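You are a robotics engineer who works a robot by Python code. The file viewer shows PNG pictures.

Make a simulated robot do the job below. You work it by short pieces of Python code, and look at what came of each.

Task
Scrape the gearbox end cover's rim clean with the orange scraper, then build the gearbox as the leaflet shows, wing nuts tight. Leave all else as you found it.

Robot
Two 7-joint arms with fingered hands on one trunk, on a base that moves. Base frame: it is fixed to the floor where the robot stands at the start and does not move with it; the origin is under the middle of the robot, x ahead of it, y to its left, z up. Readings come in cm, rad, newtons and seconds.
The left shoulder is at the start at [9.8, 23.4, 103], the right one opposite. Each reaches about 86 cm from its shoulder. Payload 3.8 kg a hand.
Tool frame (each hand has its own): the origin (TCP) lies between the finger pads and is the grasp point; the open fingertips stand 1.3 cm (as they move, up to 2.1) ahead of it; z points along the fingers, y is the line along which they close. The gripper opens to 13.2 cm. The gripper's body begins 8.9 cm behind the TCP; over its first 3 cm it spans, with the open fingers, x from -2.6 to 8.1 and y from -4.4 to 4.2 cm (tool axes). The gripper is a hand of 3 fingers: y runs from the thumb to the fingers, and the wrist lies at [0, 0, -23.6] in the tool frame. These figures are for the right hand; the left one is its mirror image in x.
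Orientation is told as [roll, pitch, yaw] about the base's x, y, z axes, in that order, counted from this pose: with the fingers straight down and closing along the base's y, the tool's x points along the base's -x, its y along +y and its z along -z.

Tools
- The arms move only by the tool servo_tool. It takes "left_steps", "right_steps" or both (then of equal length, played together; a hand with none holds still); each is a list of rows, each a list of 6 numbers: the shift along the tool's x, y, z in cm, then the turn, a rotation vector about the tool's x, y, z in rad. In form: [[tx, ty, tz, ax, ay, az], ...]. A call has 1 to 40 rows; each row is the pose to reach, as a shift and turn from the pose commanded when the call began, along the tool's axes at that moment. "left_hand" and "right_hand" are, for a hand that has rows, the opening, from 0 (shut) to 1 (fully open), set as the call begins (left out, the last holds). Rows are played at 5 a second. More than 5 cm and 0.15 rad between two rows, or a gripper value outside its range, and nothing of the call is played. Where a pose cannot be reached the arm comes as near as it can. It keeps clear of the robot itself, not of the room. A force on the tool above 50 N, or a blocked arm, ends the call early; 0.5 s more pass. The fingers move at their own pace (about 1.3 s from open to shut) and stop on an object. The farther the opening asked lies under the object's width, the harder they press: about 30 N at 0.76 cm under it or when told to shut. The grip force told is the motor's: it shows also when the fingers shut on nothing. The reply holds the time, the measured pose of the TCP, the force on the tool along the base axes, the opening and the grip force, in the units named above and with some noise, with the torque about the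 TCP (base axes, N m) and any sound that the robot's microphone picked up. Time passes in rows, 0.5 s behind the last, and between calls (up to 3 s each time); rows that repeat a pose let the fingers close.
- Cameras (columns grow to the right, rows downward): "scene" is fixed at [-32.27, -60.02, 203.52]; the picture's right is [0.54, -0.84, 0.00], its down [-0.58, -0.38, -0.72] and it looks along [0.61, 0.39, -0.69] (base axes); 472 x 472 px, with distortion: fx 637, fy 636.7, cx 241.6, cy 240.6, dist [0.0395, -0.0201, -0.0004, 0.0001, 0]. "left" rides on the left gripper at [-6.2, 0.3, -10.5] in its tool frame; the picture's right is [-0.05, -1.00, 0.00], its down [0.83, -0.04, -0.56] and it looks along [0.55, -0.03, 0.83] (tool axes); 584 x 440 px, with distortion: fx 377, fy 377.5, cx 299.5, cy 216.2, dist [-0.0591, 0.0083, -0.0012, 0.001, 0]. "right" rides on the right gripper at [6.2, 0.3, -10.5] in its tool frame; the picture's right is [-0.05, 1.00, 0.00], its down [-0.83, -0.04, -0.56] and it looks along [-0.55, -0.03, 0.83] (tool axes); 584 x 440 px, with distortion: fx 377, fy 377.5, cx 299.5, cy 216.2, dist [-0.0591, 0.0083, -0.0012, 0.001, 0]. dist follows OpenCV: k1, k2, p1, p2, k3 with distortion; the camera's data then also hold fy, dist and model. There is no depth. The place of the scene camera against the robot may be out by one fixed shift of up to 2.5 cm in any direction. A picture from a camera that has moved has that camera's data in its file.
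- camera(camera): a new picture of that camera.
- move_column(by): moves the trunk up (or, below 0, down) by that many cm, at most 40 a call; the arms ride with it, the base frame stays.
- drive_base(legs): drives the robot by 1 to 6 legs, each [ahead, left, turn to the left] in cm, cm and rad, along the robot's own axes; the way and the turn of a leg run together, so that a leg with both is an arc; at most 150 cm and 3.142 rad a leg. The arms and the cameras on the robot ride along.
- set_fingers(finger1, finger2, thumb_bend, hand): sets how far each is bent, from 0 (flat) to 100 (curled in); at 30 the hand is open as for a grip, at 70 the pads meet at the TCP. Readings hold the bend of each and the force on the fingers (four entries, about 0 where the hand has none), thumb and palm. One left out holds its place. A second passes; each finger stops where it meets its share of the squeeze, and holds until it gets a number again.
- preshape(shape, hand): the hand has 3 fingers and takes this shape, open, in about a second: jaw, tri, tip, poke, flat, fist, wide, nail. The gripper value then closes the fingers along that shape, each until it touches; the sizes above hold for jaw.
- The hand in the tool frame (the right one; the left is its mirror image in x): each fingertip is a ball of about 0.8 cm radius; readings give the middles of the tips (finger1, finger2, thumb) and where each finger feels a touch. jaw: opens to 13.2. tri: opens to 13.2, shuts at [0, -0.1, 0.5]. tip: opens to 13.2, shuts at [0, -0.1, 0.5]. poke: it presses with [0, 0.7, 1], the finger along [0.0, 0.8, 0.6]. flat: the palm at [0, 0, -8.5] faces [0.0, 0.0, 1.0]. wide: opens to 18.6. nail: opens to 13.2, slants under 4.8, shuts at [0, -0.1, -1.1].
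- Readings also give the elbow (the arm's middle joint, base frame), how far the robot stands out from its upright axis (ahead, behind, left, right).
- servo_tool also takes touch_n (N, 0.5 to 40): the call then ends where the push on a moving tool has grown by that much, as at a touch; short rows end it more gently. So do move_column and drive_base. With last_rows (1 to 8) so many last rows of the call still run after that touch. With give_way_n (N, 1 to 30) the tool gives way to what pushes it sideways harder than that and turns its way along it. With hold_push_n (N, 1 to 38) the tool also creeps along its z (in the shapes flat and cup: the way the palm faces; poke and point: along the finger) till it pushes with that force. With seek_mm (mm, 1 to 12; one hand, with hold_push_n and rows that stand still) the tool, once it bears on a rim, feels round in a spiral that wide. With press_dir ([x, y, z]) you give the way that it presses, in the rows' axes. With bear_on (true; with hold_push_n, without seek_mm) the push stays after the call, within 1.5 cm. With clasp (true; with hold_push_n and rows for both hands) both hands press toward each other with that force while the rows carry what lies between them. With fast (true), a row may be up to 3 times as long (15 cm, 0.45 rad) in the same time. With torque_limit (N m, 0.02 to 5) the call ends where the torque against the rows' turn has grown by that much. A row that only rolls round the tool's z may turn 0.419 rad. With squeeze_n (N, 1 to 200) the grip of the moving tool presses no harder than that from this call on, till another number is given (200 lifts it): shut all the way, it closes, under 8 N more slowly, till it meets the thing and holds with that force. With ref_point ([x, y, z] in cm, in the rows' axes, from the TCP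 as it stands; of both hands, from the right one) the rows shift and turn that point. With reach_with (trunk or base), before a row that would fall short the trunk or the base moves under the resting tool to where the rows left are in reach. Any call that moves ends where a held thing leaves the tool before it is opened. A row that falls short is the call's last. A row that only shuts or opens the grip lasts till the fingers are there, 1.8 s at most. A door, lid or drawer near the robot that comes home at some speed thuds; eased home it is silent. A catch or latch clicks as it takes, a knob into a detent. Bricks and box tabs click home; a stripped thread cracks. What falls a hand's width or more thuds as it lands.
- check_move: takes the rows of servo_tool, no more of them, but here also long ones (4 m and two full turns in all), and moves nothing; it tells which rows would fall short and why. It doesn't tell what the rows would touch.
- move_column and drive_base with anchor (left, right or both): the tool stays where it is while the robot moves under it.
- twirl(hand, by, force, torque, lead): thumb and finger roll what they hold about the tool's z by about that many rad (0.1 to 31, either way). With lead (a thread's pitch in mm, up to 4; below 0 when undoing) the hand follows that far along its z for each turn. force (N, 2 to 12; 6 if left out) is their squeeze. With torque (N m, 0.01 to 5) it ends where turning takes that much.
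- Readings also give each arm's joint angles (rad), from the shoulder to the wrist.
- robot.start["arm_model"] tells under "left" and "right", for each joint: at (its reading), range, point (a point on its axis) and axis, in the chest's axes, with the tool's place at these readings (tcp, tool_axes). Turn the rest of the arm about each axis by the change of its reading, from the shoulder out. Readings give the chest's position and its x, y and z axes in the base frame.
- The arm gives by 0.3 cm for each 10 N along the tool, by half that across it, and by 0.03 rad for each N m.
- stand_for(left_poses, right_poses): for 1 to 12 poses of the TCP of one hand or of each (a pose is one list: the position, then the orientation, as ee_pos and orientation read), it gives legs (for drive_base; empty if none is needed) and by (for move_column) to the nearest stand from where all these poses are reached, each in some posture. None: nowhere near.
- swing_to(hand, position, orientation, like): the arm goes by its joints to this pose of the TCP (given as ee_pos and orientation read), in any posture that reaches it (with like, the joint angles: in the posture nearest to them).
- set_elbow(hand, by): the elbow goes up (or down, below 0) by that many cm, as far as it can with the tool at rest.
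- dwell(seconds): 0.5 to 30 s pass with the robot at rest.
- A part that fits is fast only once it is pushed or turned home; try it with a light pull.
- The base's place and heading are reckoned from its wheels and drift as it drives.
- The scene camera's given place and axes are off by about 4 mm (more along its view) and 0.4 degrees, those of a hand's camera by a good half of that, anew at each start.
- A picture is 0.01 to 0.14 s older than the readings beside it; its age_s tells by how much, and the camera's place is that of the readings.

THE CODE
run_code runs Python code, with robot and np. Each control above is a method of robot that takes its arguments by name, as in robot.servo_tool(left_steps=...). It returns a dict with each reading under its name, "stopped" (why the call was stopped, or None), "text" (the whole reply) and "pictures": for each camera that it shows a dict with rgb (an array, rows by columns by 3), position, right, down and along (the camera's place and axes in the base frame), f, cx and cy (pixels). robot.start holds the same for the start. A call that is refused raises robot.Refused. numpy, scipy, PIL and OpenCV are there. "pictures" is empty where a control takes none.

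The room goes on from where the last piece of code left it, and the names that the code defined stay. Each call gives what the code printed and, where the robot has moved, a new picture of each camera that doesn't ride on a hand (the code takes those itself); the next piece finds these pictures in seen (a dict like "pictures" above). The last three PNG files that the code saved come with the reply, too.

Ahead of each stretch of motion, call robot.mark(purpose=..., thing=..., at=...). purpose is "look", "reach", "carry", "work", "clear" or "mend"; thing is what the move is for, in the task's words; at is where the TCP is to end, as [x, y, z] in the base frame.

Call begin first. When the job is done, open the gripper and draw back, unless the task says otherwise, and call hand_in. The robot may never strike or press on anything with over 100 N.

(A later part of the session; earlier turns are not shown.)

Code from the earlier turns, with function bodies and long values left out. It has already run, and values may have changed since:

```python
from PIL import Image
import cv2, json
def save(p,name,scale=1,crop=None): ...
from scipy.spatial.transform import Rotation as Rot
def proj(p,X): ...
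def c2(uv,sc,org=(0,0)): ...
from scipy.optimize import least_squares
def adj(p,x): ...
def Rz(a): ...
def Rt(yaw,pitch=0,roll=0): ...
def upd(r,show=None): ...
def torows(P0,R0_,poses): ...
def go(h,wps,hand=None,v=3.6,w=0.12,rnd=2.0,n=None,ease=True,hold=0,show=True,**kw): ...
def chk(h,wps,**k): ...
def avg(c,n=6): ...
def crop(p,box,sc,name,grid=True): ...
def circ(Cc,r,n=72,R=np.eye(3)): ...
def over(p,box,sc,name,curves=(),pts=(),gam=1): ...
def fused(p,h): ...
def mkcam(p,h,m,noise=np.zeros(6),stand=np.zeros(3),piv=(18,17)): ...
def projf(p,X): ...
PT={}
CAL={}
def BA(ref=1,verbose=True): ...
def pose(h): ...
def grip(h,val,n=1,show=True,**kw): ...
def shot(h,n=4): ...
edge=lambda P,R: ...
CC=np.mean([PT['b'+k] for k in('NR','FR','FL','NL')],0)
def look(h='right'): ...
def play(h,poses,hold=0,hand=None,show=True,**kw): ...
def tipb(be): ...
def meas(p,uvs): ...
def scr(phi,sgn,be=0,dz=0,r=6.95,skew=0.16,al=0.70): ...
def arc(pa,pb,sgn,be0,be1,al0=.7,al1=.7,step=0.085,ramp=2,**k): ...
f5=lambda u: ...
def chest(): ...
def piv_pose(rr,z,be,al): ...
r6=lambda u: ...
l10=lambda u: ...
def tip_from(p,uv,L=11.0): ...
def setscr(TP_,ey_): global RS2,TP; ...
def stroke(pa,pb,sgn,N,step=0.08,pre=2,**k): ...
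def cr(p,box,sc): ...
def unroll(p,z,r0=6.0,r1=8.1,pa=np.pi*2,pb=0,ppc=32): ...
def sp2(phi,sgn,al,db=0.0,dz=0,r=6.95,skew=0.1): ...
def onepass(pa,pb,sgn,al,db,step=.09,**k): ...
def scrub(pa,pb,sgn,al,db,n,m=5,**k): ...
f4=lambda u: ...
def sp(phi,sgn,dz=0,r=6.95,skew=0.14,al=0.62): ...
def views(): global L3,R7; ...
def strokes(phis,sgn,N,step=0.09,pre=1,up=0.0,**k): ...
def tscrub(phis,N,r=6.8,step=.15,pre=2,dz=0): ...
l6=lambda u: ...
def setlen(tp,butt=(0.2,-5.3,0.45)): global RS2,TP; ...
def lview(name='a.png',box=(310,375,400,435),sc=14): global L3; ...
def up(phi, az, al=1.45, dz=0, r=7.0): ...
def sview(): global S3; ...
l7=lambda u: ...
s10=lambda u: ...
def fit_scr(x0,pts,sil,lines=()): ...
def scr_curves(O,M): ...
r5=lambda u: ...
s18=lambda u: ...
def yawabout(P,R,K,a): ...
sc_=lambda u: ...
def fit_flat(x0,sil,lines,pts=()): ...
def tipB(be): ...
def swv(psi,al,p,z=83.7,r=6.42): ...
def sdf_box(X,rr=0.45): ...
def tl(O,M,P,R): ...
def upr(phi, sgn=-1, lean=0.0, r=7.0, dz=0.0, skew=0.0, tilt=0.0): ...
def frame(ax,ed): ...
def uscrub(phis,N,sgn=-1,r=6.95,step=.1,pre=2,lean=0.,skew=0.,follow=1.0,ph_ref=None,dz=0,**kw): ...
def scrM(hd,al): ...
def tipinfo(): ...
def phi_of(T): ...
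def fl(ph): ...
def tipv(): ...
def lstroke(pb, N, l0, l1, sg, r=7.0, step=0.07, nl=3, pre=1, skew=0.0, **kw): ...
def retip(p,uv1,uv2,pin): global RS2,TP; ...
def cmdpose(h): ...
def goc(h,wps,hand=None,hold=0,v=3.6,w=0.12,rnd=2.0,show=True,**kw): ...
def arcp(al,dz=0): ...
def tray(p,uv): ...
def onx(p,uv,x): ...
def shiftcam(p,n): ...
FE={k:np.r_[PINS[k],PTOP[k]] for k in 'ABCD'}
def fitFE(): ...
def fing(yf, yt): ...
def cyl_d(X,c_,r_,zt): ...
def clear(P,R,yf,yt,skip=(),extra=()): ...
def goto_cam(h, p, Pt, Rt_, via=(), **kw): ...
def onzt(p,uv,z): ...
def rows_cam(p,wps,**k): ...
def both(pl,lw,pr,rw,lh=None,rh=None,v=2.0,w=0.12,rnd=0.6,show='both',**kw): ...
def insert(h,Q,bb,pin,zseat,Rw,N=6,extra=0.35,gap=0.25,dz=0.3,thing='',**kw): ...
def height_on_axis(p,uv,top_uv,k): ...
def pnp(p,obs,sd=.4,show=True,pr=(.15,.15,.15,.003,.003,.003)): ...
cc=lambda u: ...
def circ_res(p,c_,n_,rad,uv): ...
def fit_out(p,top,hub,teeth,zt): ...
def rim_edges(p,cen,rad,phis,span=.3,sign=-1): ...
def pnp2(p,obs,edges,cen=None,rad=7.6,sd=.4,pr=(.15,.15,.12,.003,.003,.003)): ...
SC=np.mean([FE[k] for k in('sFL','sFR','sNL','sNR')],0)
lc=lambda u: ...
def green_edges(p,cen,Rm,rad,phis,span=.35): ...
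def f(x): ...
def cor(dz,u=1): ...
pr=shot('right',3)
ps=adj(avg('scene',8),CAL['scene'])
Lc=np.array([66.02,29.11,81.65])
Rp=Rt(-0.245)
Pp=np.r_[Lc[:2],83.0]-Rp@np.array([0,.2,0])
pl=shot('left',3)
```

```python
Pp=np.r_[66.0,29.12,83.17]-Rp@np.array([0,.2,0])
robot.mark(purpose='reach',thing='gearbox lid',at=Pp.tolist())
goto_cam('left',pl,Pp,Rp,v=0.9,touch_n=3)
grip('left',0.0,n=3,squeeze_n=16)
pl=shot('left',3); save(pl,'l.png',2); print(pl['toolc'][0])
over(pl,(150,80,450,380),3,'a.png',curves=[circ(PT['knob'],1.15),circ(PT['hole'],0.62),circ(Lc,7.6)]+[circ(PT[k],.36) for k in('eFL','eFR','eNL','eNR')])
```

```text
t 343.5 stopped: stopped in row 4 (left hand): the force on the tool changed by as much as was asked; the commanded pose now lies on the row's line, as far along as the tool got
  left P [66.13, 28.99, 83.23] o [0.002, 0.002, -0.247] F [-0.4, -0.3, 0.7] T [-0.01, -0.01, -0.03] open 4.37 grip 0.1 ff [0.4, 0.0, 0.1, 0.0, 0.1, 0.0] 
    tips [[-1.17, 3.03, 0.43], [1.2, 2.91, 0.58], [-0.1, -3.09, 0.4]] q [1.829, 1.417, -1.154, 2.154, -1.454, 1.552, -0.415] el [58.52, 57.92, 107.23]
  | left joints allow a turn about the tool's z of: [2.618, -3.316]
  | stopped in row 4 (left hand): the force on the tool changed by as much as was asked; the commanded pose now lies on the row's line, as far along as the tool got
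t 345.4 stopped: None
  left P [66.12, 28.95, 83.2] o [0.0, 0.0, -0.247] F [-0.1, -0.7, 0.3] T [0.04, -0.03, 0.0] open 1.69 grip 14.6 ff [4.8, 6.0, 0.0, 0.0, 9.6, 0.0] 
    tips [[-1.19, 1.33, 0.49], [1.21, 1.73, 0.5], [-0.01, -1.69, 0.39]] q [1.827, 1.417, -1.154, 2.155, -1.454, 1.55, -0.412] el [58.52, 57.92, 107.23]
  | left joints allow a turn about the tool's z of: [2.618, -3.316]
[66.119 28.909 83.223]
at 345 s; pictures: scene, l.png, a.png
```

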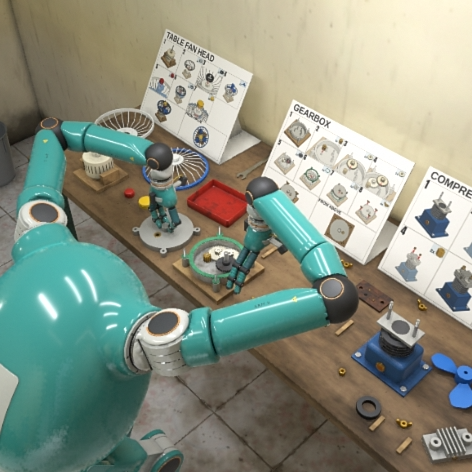

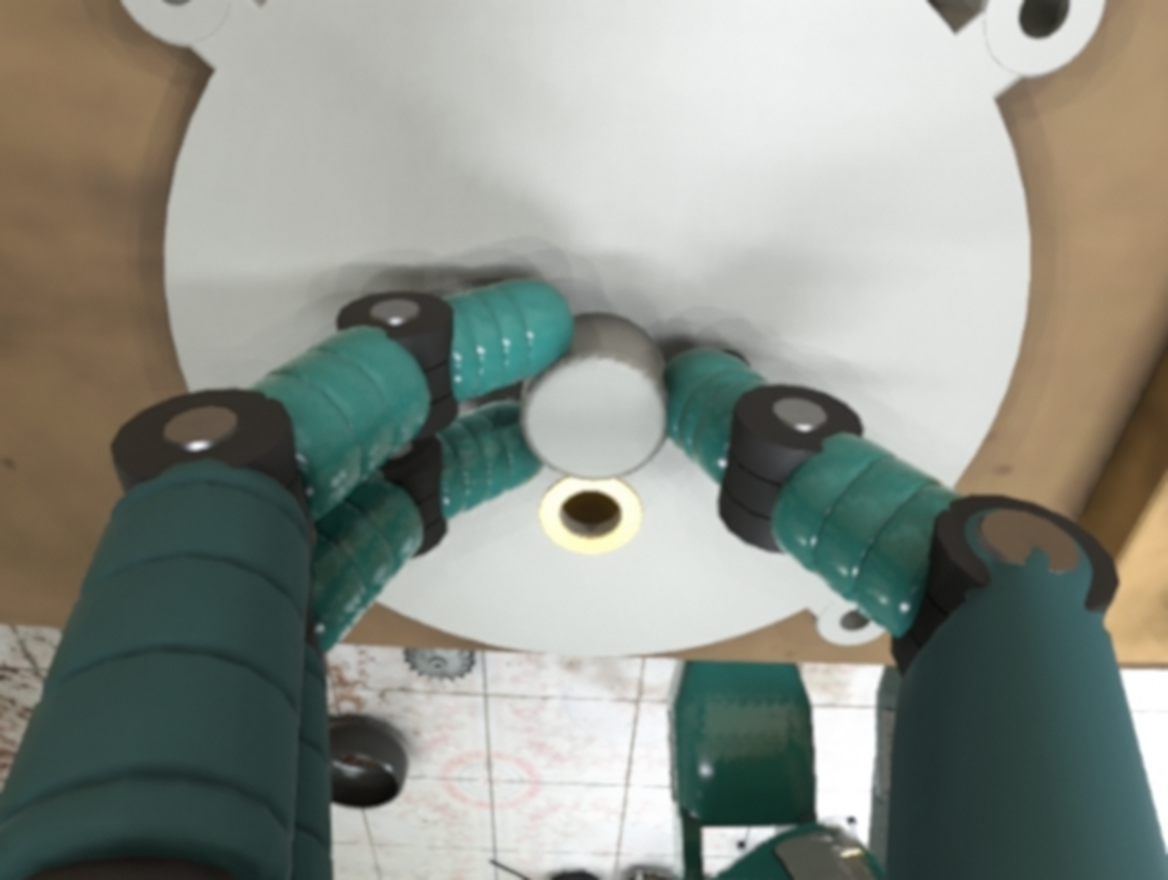

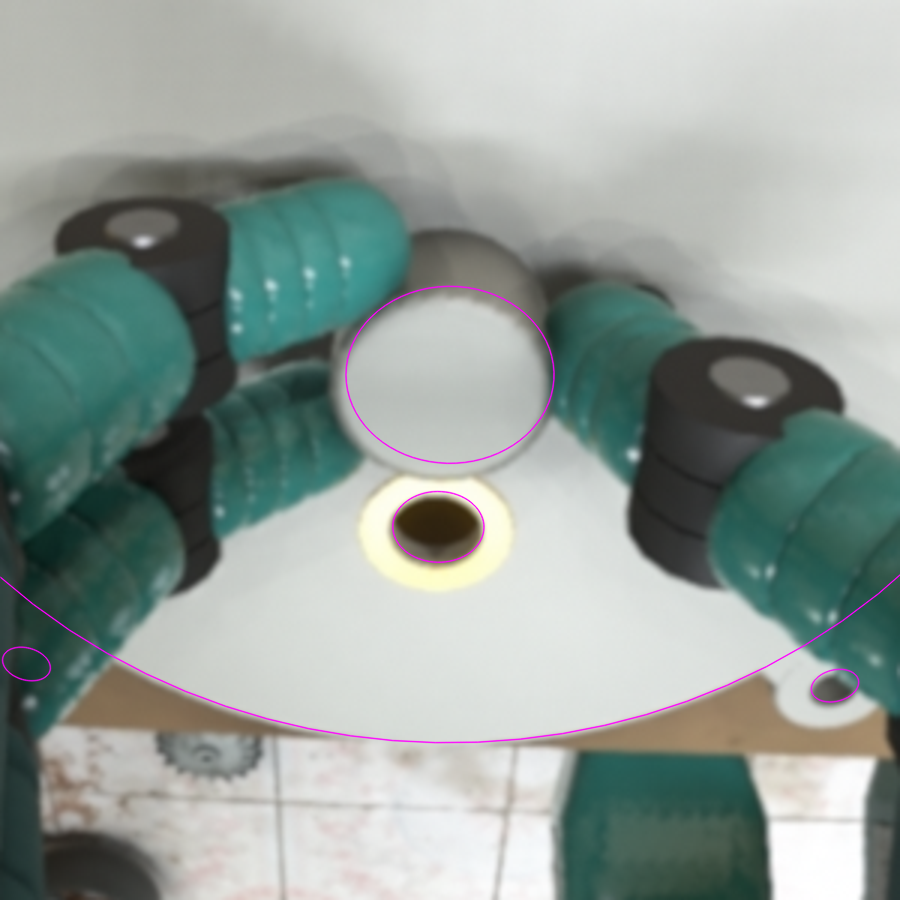

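```python
P,R=pose('left')
robot.mark(purpose='carry',thing='gearbox lid',at=[CC[0],CC[1],92.4])
pl0=pl
go('left',[(P+[0,0,2.0],R)],v=1.2,hold=1)
pl=shot('left',3); save(pl,'l.png',2); print(pl['toolc'][0])
d=np.abs(pl['rgb'].astype(int)-pl0['rgb'].astype(int)).astype(np.uint8);Image.fromarray(np.clip(d.astype(int)*3,0,255).astype(np.uint8)).resize((1168,880)).save('d.png')
```

```text
t 346.7 stopped: None
  left P [66.04, 29.06, 85.14] o [0.0, 0.002, -0.247] F [0.0, 0.6, -4.1] T [0.0, -0.01, -0.02] open 1.63 grip 16.7 ff [6.6, 8.2, 0.0, 0.0, 12.4, 0.1] 
    tips [[-1.17, 1.32, 0.47], [1.21, 1.73, 0.5], [-0.01, -1.69, 0.39]] q [1.857, 1.426, -1.127, 2.149, -1.414, 1.587, -0.417] el [58.36, 57.75, 107.93]
  | left joints allow a turn about the tool's z of: [2.618, -3.316]
[65.988 28.988 85.121]
at 347 s; pictures: scene, l.png, d.png
```

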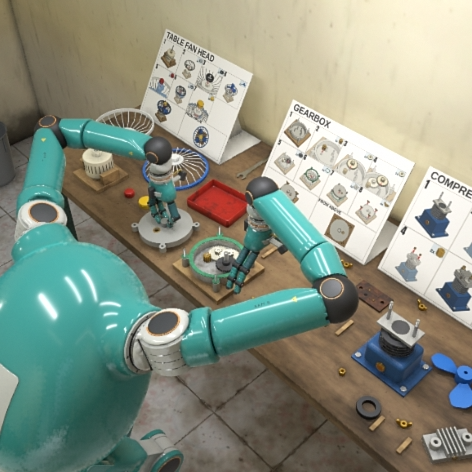

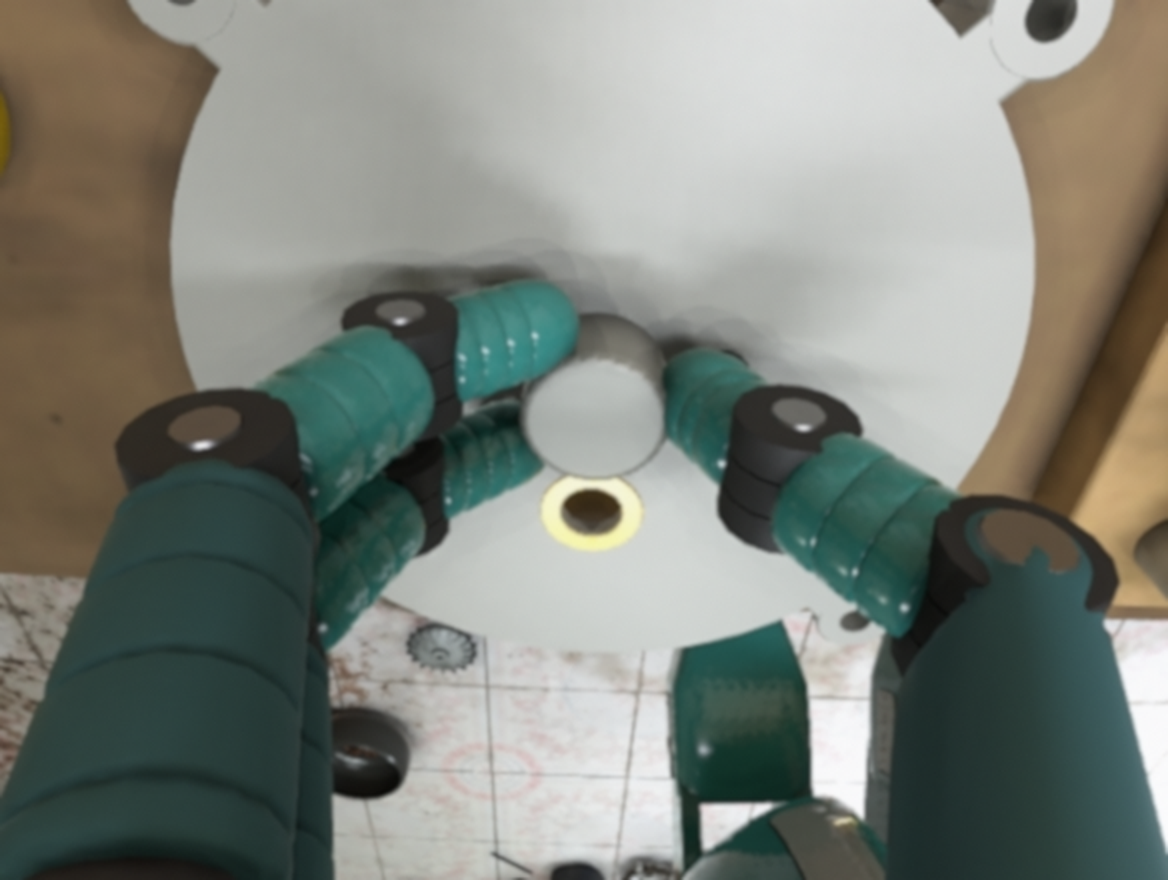

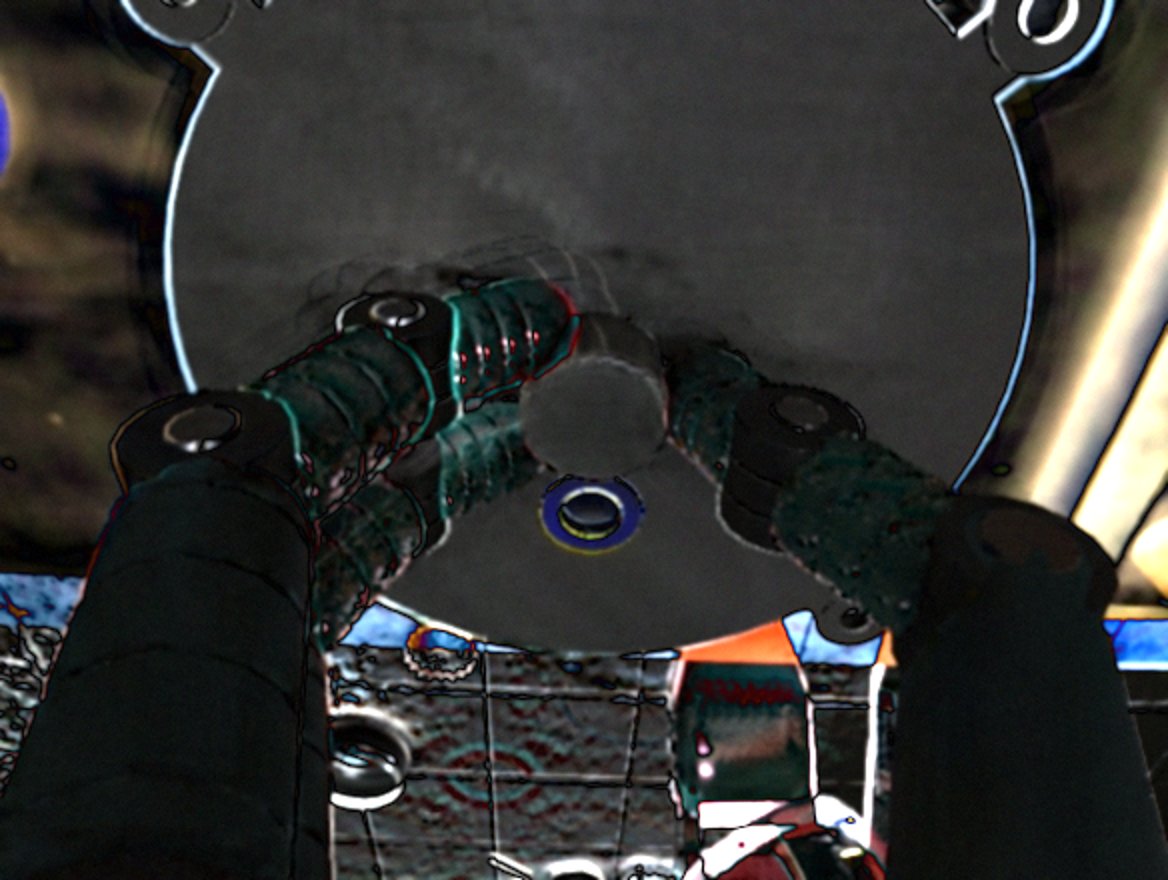

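```python
from scipy.ndimage import map_coordinates, gaussian_filter
# lid frame: origin top centre, x toward the hole, z up
EAR=[8.70*np.array([np.cos(a),np.sin(a),0]) for a in np.pi/4+np.arange(4)*np.pi/2]
def arc(c,r,a0,a1,n): 
    a=np.linspace(a0,a1,n);N=np.stack([np.cos(a),np.sin(a),0*a],1);return np.array(c)+r*N,N
def findedge(p,X,N,chan,sign,rng=4,sig=0.7):
    im=gaussian_filter(chan,sig);u=np.atleast_2d(proj(p,X));u2=np.atleast_2d(proj(p,X+N*.05))
    T=np.cross(N,[0,0,1.]) if False else None
    d=u2-u;d/=np.linalg.norm(d,axis=1)[:,None];s=np.arange(-rng,rng+.01,.25)
    out=[];ok=[]
    for a,b in zip(u,d):
        pts=a+s[:,None]*b
        if pts[:,0].min()<1 or pts[:,1].min()<1 or pts[:,0].max()>im.shape[1]-2 or pts[:,1].max()>im.shape[0]-2: out.append(a);ok.append(0);continue
        v=map_coordinates(im,[pts[:,1],pts[:,0]],order=3,prefilter=False);g=np.gradient(v)*4*sign
        k=np.argmax(g)
        if k in(0,len(s)-1): out.append(a);ok.append(0);continue
        dk=.5*(g[k-1]-g[k+1])/(g[k-1]-2*g[k]+g[k+1]-1e-9);out.append(a+(s[k]+dk*.25)*b);ok.append(g[k])
    return np.array(out),np.array(ok),d
def lidcurves(rear=1.02,rb=1.03,rk=1.2,hk=1.42):
    C=[]
    for k in range(4): C.append(('rim',)+arc([0,0,0],7.6,k*np.pi/2-.62,k*np.pi/2+.62,24))
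    for E in EAR:
        a=np.arctan2(E[1],E[0]);C.append(('ear',)+arc(E,rear,a-1.9,a+1.9,14));C.append(('eh',)+arc(E,.34,0,2*np.pi*11/12,12))
    C.append(('bush',)+arc([3.2,0,0.01],rb,0,2*np.pi*23/24,24))
    return C
def fitlid(p,L0,RL0,mask=None,rng=4,prior=(1,1,1,.1,.1,.1),it=2,name=None,box=None,sc=2,skip=()):
    rgb=p['rgb'].astype(float);B=rgb[...,2];Y=(rgb[...,0]+rgb[...,1])/2-B;mn=rgb.min(2)
    L,RL=L0.copy(),RL0.copy()
    for i in range(it):
        XS=[];US=[];DS=[];KS=[];NS=[]
        for kind,X,N in lidcurves():
            if kind in skip: continue
            ch,sg={'rim':(mn,-1),'ear':(mn,-1),'eh':(mn,1),'bush':(Y,-1)}[kind]
            u,g,d=findedge(p,L+X@RL.T,N@RL.T,ch,sg,rng=rng if i==0 else 2.5)
            m=g>7
            if mask is not None: m&=~mask[np.clip(u[:,1].round().astype(int),0,439),np.clip(u[:,0].round().astype(int),0,583)]
            XS+=list(X[m]);US+=list(u[m]);NS+=list(N[m]);KS+=[kind]*m.sum()
        XS,US,NS=map(np.array,(XS,US,NS));kk=['rim','ear','eh','bush'];KI=np.array([kk.index(k) for k in KS])
        TS=np.cross([0,0,1.],NS)
        def f(x):
            Rr=Rot.from_rotvec(x[3:6]).as_matrix()@RL0;W=L0+x[:3]+(XS+NS*x[6:][KI][:,None])@Rr.T
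            u=proj(p,W);t=proj(p,W+.02*TS@Rr.T)-u;t/=np.linalg.norm(t,axis=1)[:,None];dd=US-u
            return np.r_[(dd[:,0]*t[:,1]-dd[:,1]*t[:,0])/.4,x[:6]/np.array(prior),x[6:]/np.array([.004,.05,.05,.05])]
        s=least_squares(f,np.zeros(10),loss='cauchy',f_scale=1.5)
        L=L0+s.x[:3];RL=Rot.from_rotvec(s.x[3:6]).as_matrix()@RL0
    res=s.fun[:len(XS)]*.4
    print('lid',L.round(3),'tilt',RL[:,2].round(4),'az',round(np.arctan2(RL[1,0],RL[0,0]),4),'dr',s.x[6:].round(3),'n',len(res),'med',np.median(np.abs(res)).round(2))
    if name:
        box=box or (0,0,584,440)
        im=Image.fromarray(p['rgb']).crop(box);im=np.array(im.resize((im.width*sc,im.height*sc),Image.BICUBIC))
        for u,r_ in zip(US,res): cv2.circle(im,tuple(np.round(((u-box[:2]+.5)*sc-.5)*16).astype(int).tolist()),24,(255,0,255) if abs(r_)<.8 else (255,0,0),-1,cv2.LINE_AA,4)
        Image.fromarray(im).save(name)
    return L,RL
def fingermask(p,dil=4):
    rgb=p['rgb'].astype(float);r_,g_,b_=rgb[...,0],rgb[...,1],rgb[...,2]
    m=((g_>r_+12)&(b_>r_+8)&(b_>0.75*g_))|(rgb.max(2)<70)&(b_>r_-8)
    m=cv2.morphologyEx(m.astype(np.uint8),cv2.MORPH_OPEN,np.ones((13,13),np.uint8))
    return cv2.dilate(m,np.ones((2*dil+1,2*dil+1),np.uint8))>0
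L0,RL0=fitlid(pl0,np.r_[66.036,29.128,81.63],Rz(2.912),fingermask(pl0),name='a.png')
Pq,Rq=pl0['toolc'];lt=Rq.T@(L0-Pq);Rlt=Rq.T@RL0;print('in tool',lt,Rot.from_matrix(Rlt@np.diag([1,-1,-1])).as_rotvec())
Pq,Rq=pl['toolc'];L1,RL1=fitlid(pl,Pq+Rq@lt,Rq@Rlt,fingermask(pl),rng=6,name='b.png')
lt=Rq.T@(L1-Pq);Rlt=Rq.T@RL1;print('in tool',lt,Rot.from_matrix(Rlt@np.diag([1,-1,-1])).as_rotvec())
```

```text
lid [65.995 29.163 81.677] tilt [-0.     0.003  1.   ] az 2.9127 dr [0.    0.    0.008 0.055] n 84 med 0.09
in tool [0.181 0.215 1.546] [ 0.003 -0.002 -0.018]
lid [65.841 29.22  83.532] tilt [-0.009  0.024  1.   ] az 2.9082 dr [-0.     0.042 -0.004  0.039] n 65 med 0.07
in tool [0.198 0.188 1.59 ] [ 0.022 -0.015 -0.014]
at 347 s; pictures: a.png, b.png
```

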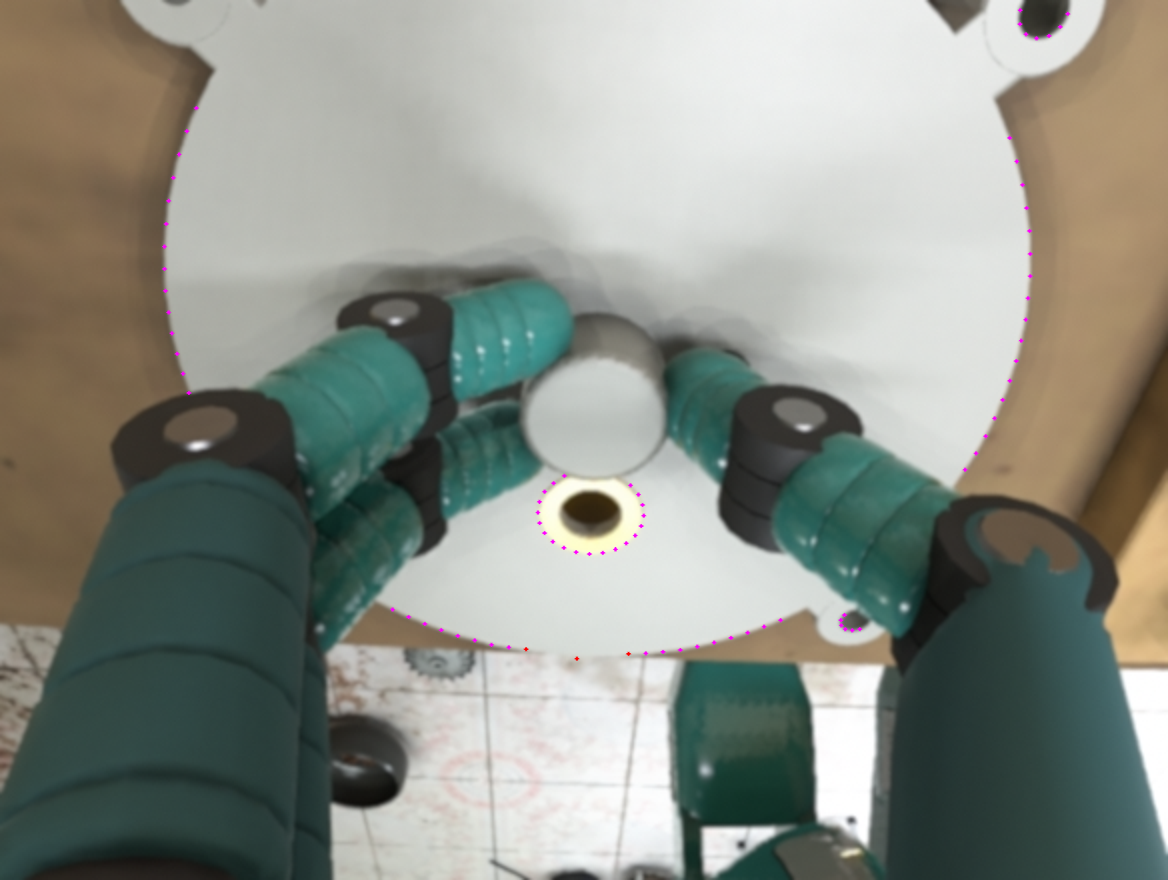

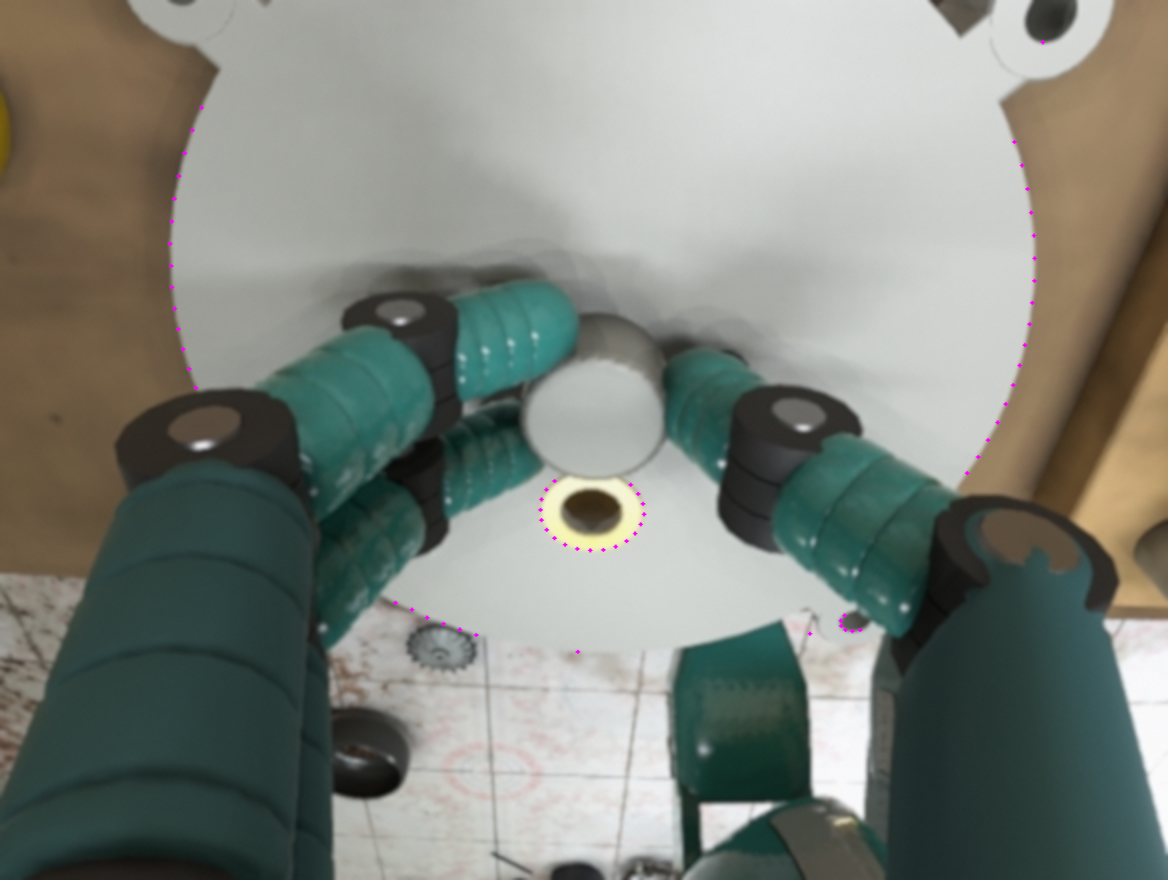

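```python
LAZ=-0.2465-np.pi/2
def lidtool(Lt,az=LAZ):
    R=Rz(az)@Rlt.T;return np.array(Lt)-R@lt,R
Ph,Rh=lidtool(np.r_[SC[:2],91.1]);print(Ph)
P,R=pose('left')
robot.mark(purpose='carry',thing='gearbox lid',at=Ph.tolist())
go('left',[(np.array([65.6,27,92.0]),Rt(0.15)),(np.array([63.5,17,93.4]),Rt(0.9)),(Ph+[0,0.8,0.6],Rh),(Ph,Rh)],v=2.4,w=0.11,rnd=1.2,hold=1)
pl=shot('left',4);pr=shot('right',4)
Pq,Rq=pl['toolc'];print(Pq)
_lc=lidcurves
lidcurves=lambda: _lc(rear=1.17,rb=1.07)
L1,RL1=fitlid(pl,Pq+Rq@lt,Rq@Rlt,fingermask(pl),rng=6,name='a.png')
lt=Rq.T@(L1-Pq);Rlt=Rq.T@RL1;print('in tool',lt,Rot.from_matrix(Rlt@np.diag([1,-1,-1])).as_rotvec())
save(pr,'r.png',2)
```

```text
[62.219  8.879 92.682]
t 350.5 stopped: None
  left P [62.24, 8.93, 92.64] o [0.02, 0.015, 1.319] F [0.2, 0.3, -3.9] T [0.0, -0.04, 0.01] open 1.63 grip 15.9 ff [6.7, 8.9, 0.1, 0.0, 12.4, 0.0] 
    tips [[-1.17, 1.32, 0.47], [1.21, 1.73, 0.5], [-0.01, -1.69, 0.39]] q [2.258, 0.845, -1.255, 1.803, -1.269, 1.653, 1.464] el [64.3, 39.06, 112.77]
  | left joints allow a turn about the tool's z of: [4.538, -1.571]
[62.293  8.867 92.665]
lid [62.026  8.695 91.077] tilt [-0.004  0.004  1.   ] az -1.8108 dr [ 0.   -0.    0.01 -0.04] n 84 med 0.11
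in tool [0.208 0.184 1.595] [ 0.025 -0.012 -0.012]
at 351 s; pictures: scene, a.png, r.png
```

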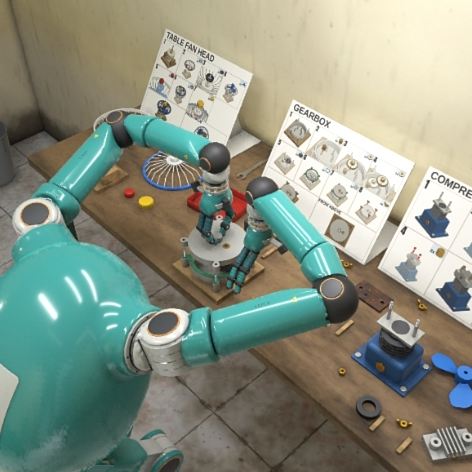

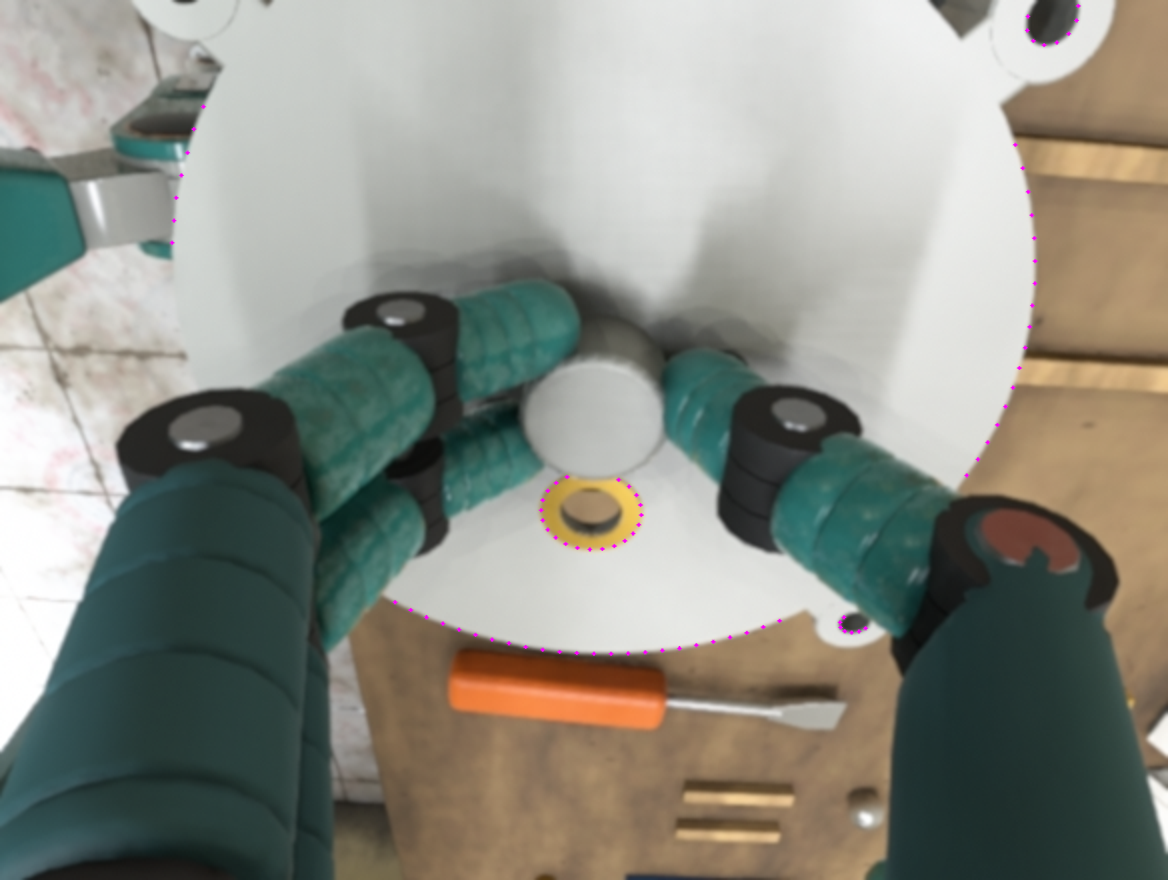

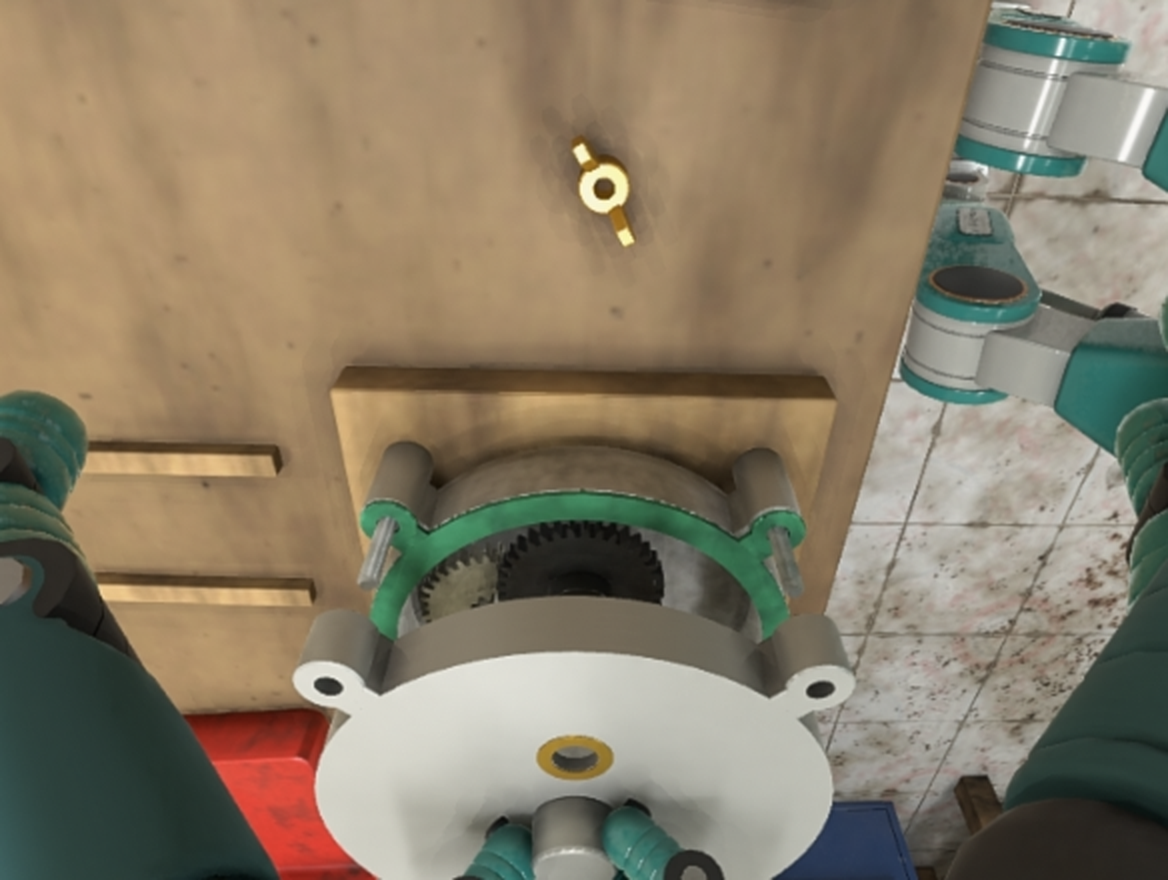

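```python
old=np.array(Image.open('b.png')) if False else None
over(pr,(160,170,430,380),4,'a.png',curves=[circ(FE[k],.28) for k in('sFR','sNR')],pts=[PT['brdFR'],PT['brdNR']])
crop(pr,(170,245,215,305),16,'b.png');crop(pr,(365,250,410,310),16,'c.png')
```

```text
at 351 s; pictures: a.png, b.png, c.png
```

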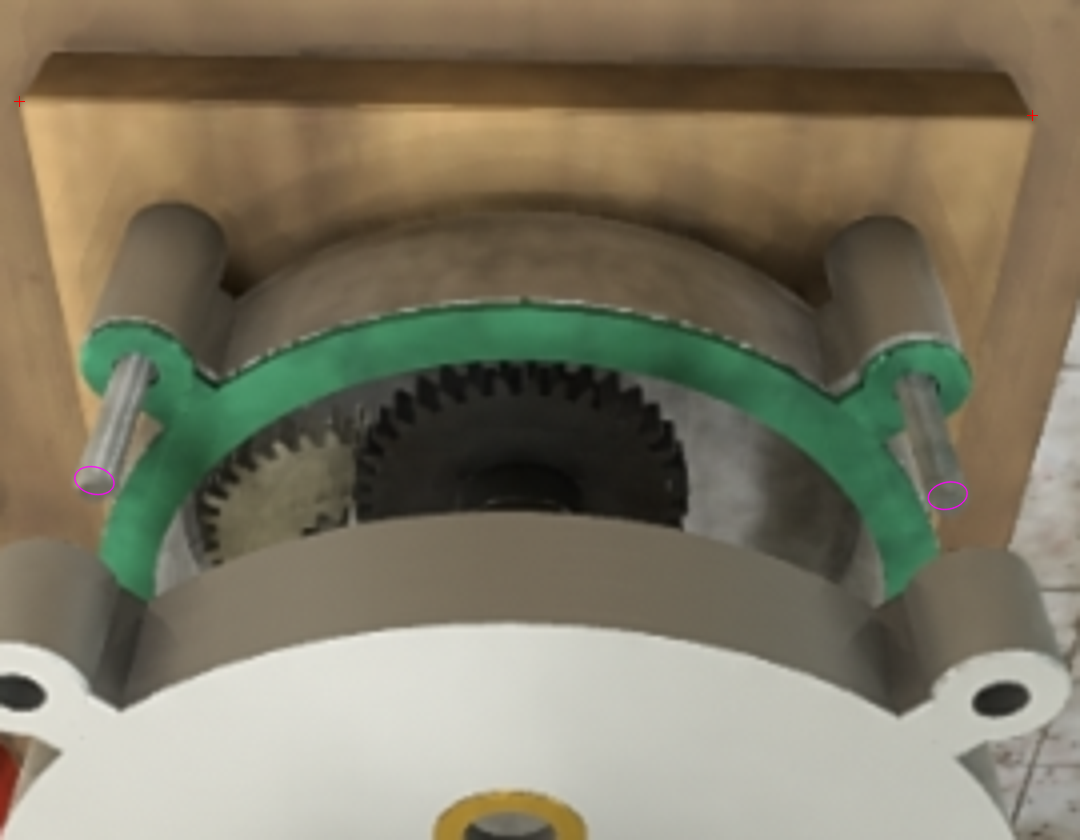

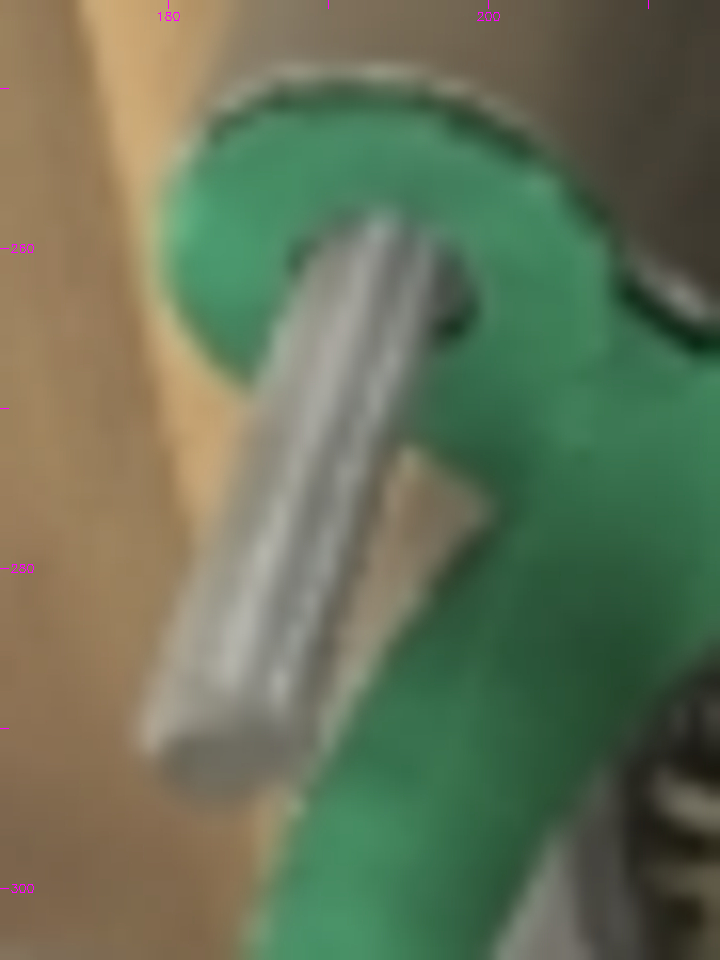

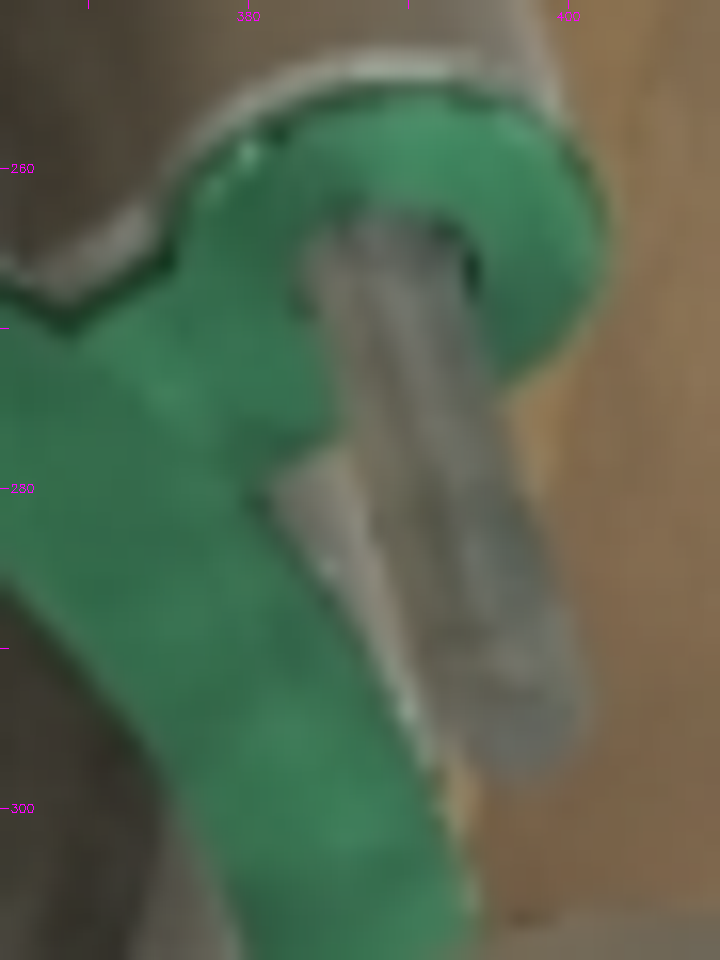

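```python
FE['brdFR']=PT['brdFR'];FE['brdNR']=PT['brdNR']
sh=np.array([-.6,.8]);o=lambda uv:np.array(c2(uv,5,(170,210)))+sh
obs={'sFR':c2((220,755),16,(170,245)),'sNR':c2((526,738),16,(365,250)),'brdFR':c2((20,101),4,(160,170)),'brdNR':c2((1033,117),4,(160,170)),
 'sFL':o((199,976)),'sNL':o((998,984)),'A':o((693,684)),'B':o((463,654))}
qr=pnp(pr,obs,sd=.5)
L2,RL2=fitlid(qr,L1,RL1,fingermask(pr),rng=5,name='a.png',box=(130,290,450,440),sc=4)
L3,RL3=fitlid(qr,L1,RL1,fingermask(pr),rng=5,prior=(1,1,.05,.004,.004,.1))
for nm,(L_,R_) in dict(left=(L1,RL1),right=(L2,RL2),right2=(L3,RL3)).items():
    print(nm,[ (k,((L_+R_@(E+[0,0,-1.62]))-FE[k]).round(2).tolist()) for k,E in zip(('sFR','sFL','sNL','sNR'),EAR)], (L_+R_@[3.2,0,-.3]-FE['D']).round(2))
```

```text
pnp [ 0.013 -0.029 -0.113  0.002 -0.001 -0.002] res px [ 0.2 -0.5  0.1 -1.  -0.2  1.1  0.6  0.1 -0.4 -0.7 -0.5 -0.2  0.1  0.8 -0.1  0.9]
lid [62.022  8.666 91.062] tilt [-0.005  0.002  1.   ] az -1.8119 dr [ 0.     0.022  0.012 -0.034] n 110 med 0.1
lid [62.022  8.665 91.062] tilt [-0.005  0.002  1.   ] az -1.8119 dr [ 0.     0.022  0.012 -0.034] n 110 med 0.1
left [('sFR', [0.14, -0.01, 1.98]), ('sFL', [0.05, 0.02, 1.94]), ('sNL', [0.01, -0.07, 1.89]), ('sNR', [0.14, -0.07, 1.91])] [ 0.08 -0.04  5.09]
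right [('sFR', [0.13, -0.04, 1.95]), ('sFL', [0.05, -0.02, 1.94]), ('sNL', [0.02, -0.09, 1.88]), ('sNR', [0.13, -0.08, 1.87])] [ 0.07 -0.07  5.07]
right2 [('sFR', [0.13, -0.04, 1.95]), ('sFL', [0.05, -0.02, 1.94]), ('sNL', [0.02, -0.09, 1.88]), ('sNR', [0.13, -0.09, 1.87])] [ 0.07 -0.07  5.07]
at 351 s; pictures: a.png
```

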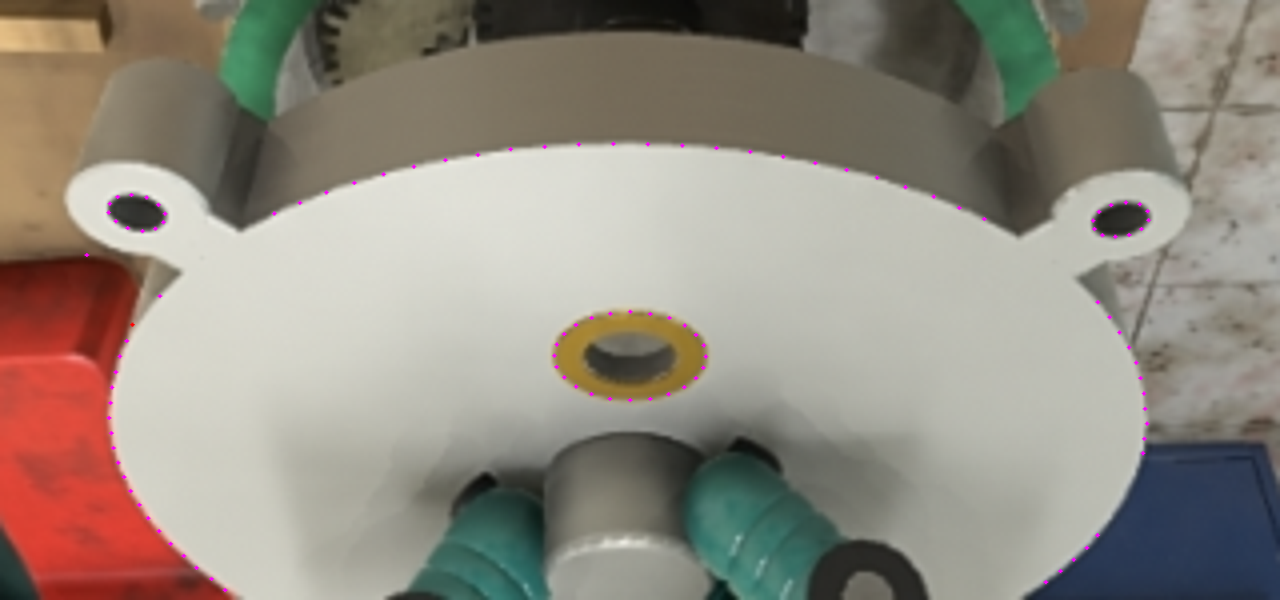

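```python
def lidmove(Lnow,RLnow,zs,dxy=(0,0),gain=1.0,**kw):
    # move the left hand so the lid (as measured) goes to the stud centre, level; zs = lid-top heights
    P,R=pl['toolc'];l_=R.T@(Lnow-P);Rl_=R.T@RLnow
    Rw=Rz(LAZ)@Rl_.T
    pp=[(np.r_[SC[:2]+dxy,z]-Rw@l_,Rw) for z in zs]
    r_=upd(robot.servo_tool(left_steps=torows(P,R,pp),**kw),'left');return r_
def lidsee():
    global pl,pr,L1,RL1,L2,RL2,lt,Rlt
    pl=shot('left',3);pr=shot('right',3);Pq,Rq=pl['toolc']
    L1,RL1=fitlid(pl,Pq+Rq@lt,Rq@Rlt,fingermask(pl),rng=6);lt=Rq.T@(L1-Pq);Rlt=Rq.T@RL1
    q=dict(qr);q['rgb']=pr['rgb']
    L2,RL2=fitlid(q,L1,RL1,fingermask(pr),rng=5,name='a.png',box=(150,220,430,440),sc=4)
    print('in tool',lt.round(3),'target',SC[:2],LAZ)
robot.mark(purpose='carry',thing='gearbox lid',at=lidtool(np.r_[SC[:2],86.65])[0].tolist())
lidmove((L1+L2)/2,RL2,[90.7,90.2,89.8,89.5,89.45],touch_n=2.5)
lidsee()
```

```text
t 351.7 stopped: None
  left P [62.27, 8.86, 91.18] o [0.021, 0.015, 1.311] F [0.9, -0.8, -4.6] T [-0.01, 0.02, 0.02] open 1.63 grip 15.8 ff [6.7, 8.9, 0.1, 0.0, 12.3, 0.1] 
    tips [[-1.17, 1.32, 0.47], [1.21, 1.73, 0.5], [-0.01, -1.69, 0.39]] q [2.232, 0.84, -1.267, 1.819, -1.297, 1.63, 1.461] el [64.46, 38.66, 111.9]
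  | left joints allow a turn about the tool's z of: [4.363, -1.571]
lid [62.079  8.623 89.541] tilt [-0.005 -0.003  1.   ] az -1.8187 dr [-0.     0.     0.011 -0.041] n 84 med 0.07
lid [62.032  8.584 89.485] tilt [-0.006 -0.002  1.   ] az -1.8201 dr [ 0.002 -0.135  0.006 -0.039] n 143 med 0.1
in tool [0.205 0.189 1.593] target [61.947  8.721] -1.8172963267948965
at 352 s; pictures: scene, a.png
```

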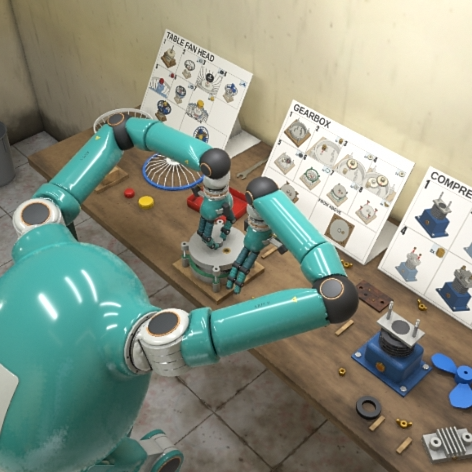

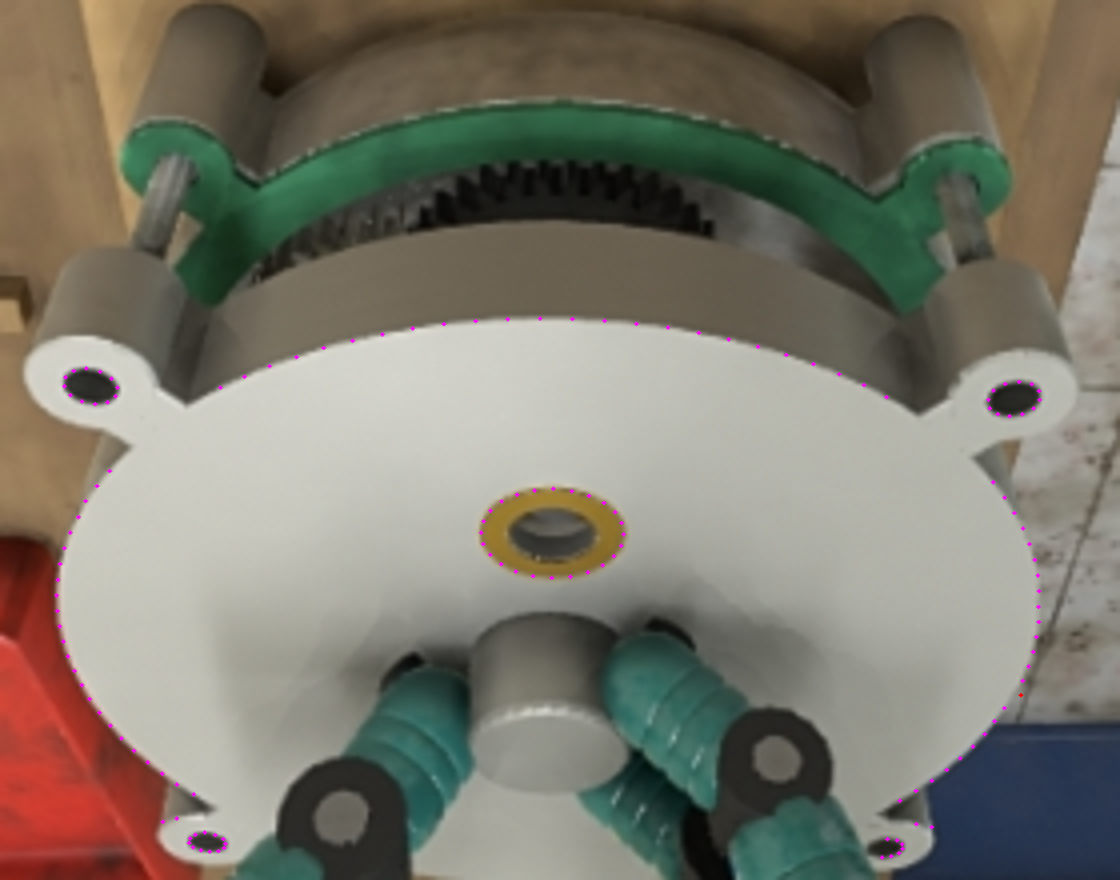

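```python
robot.mark(purpose='work',thing='gearbox lid',at=lidtool(np.r_[SC[:2],86.65])[0].tolist())
r=lidmove((L1+2*L2)/3,RL2,[89.45,89.4,89.3,89.15,89.0,88.8,88.55],touch_n=3)
lidsee()
```

```text
t 353.4 stopped: None
  left P [62.1, 9.03, 90.13] o [0.027, 0.021, 1.309] F [0.7, 0.1, -5.0] T [0.02, -0.03, 0.02] open 1.63 grip 15.9 ff [6.6, 9.1, 0.1, 0.0, 12.6, 0.1] 
    tips [[-1.17, 1.32, 0.47], [1.21, 1.73, 0.5], [-0.01, -1.69, 0.39]] q [2.211, 0.846, -1.272, 1.836, -1.309, 1.613, 1.463] el [64.5, 39.19, 111.18]
  | left joints allow a turn about the tool's z of: [4.363, -1.571]
lid [61.898  8.839 88.566] tilt [0.    0.005 1.   ] az -1.8165 dr [-0.    -0.     0.014 -0.039] n 86 med 0.09
lid [61.951  8.814 88.527] tilt [-0.001  0.008  1.   ] az -1.8193 dr [ 0.001 -0.159  0.006 -0.038] n 150 med 0.1
in tool [0.211 0.188 1.593] target [61.947  8.721] -1.8172963267948965
at 353 s; pictures: scene, a.png
```

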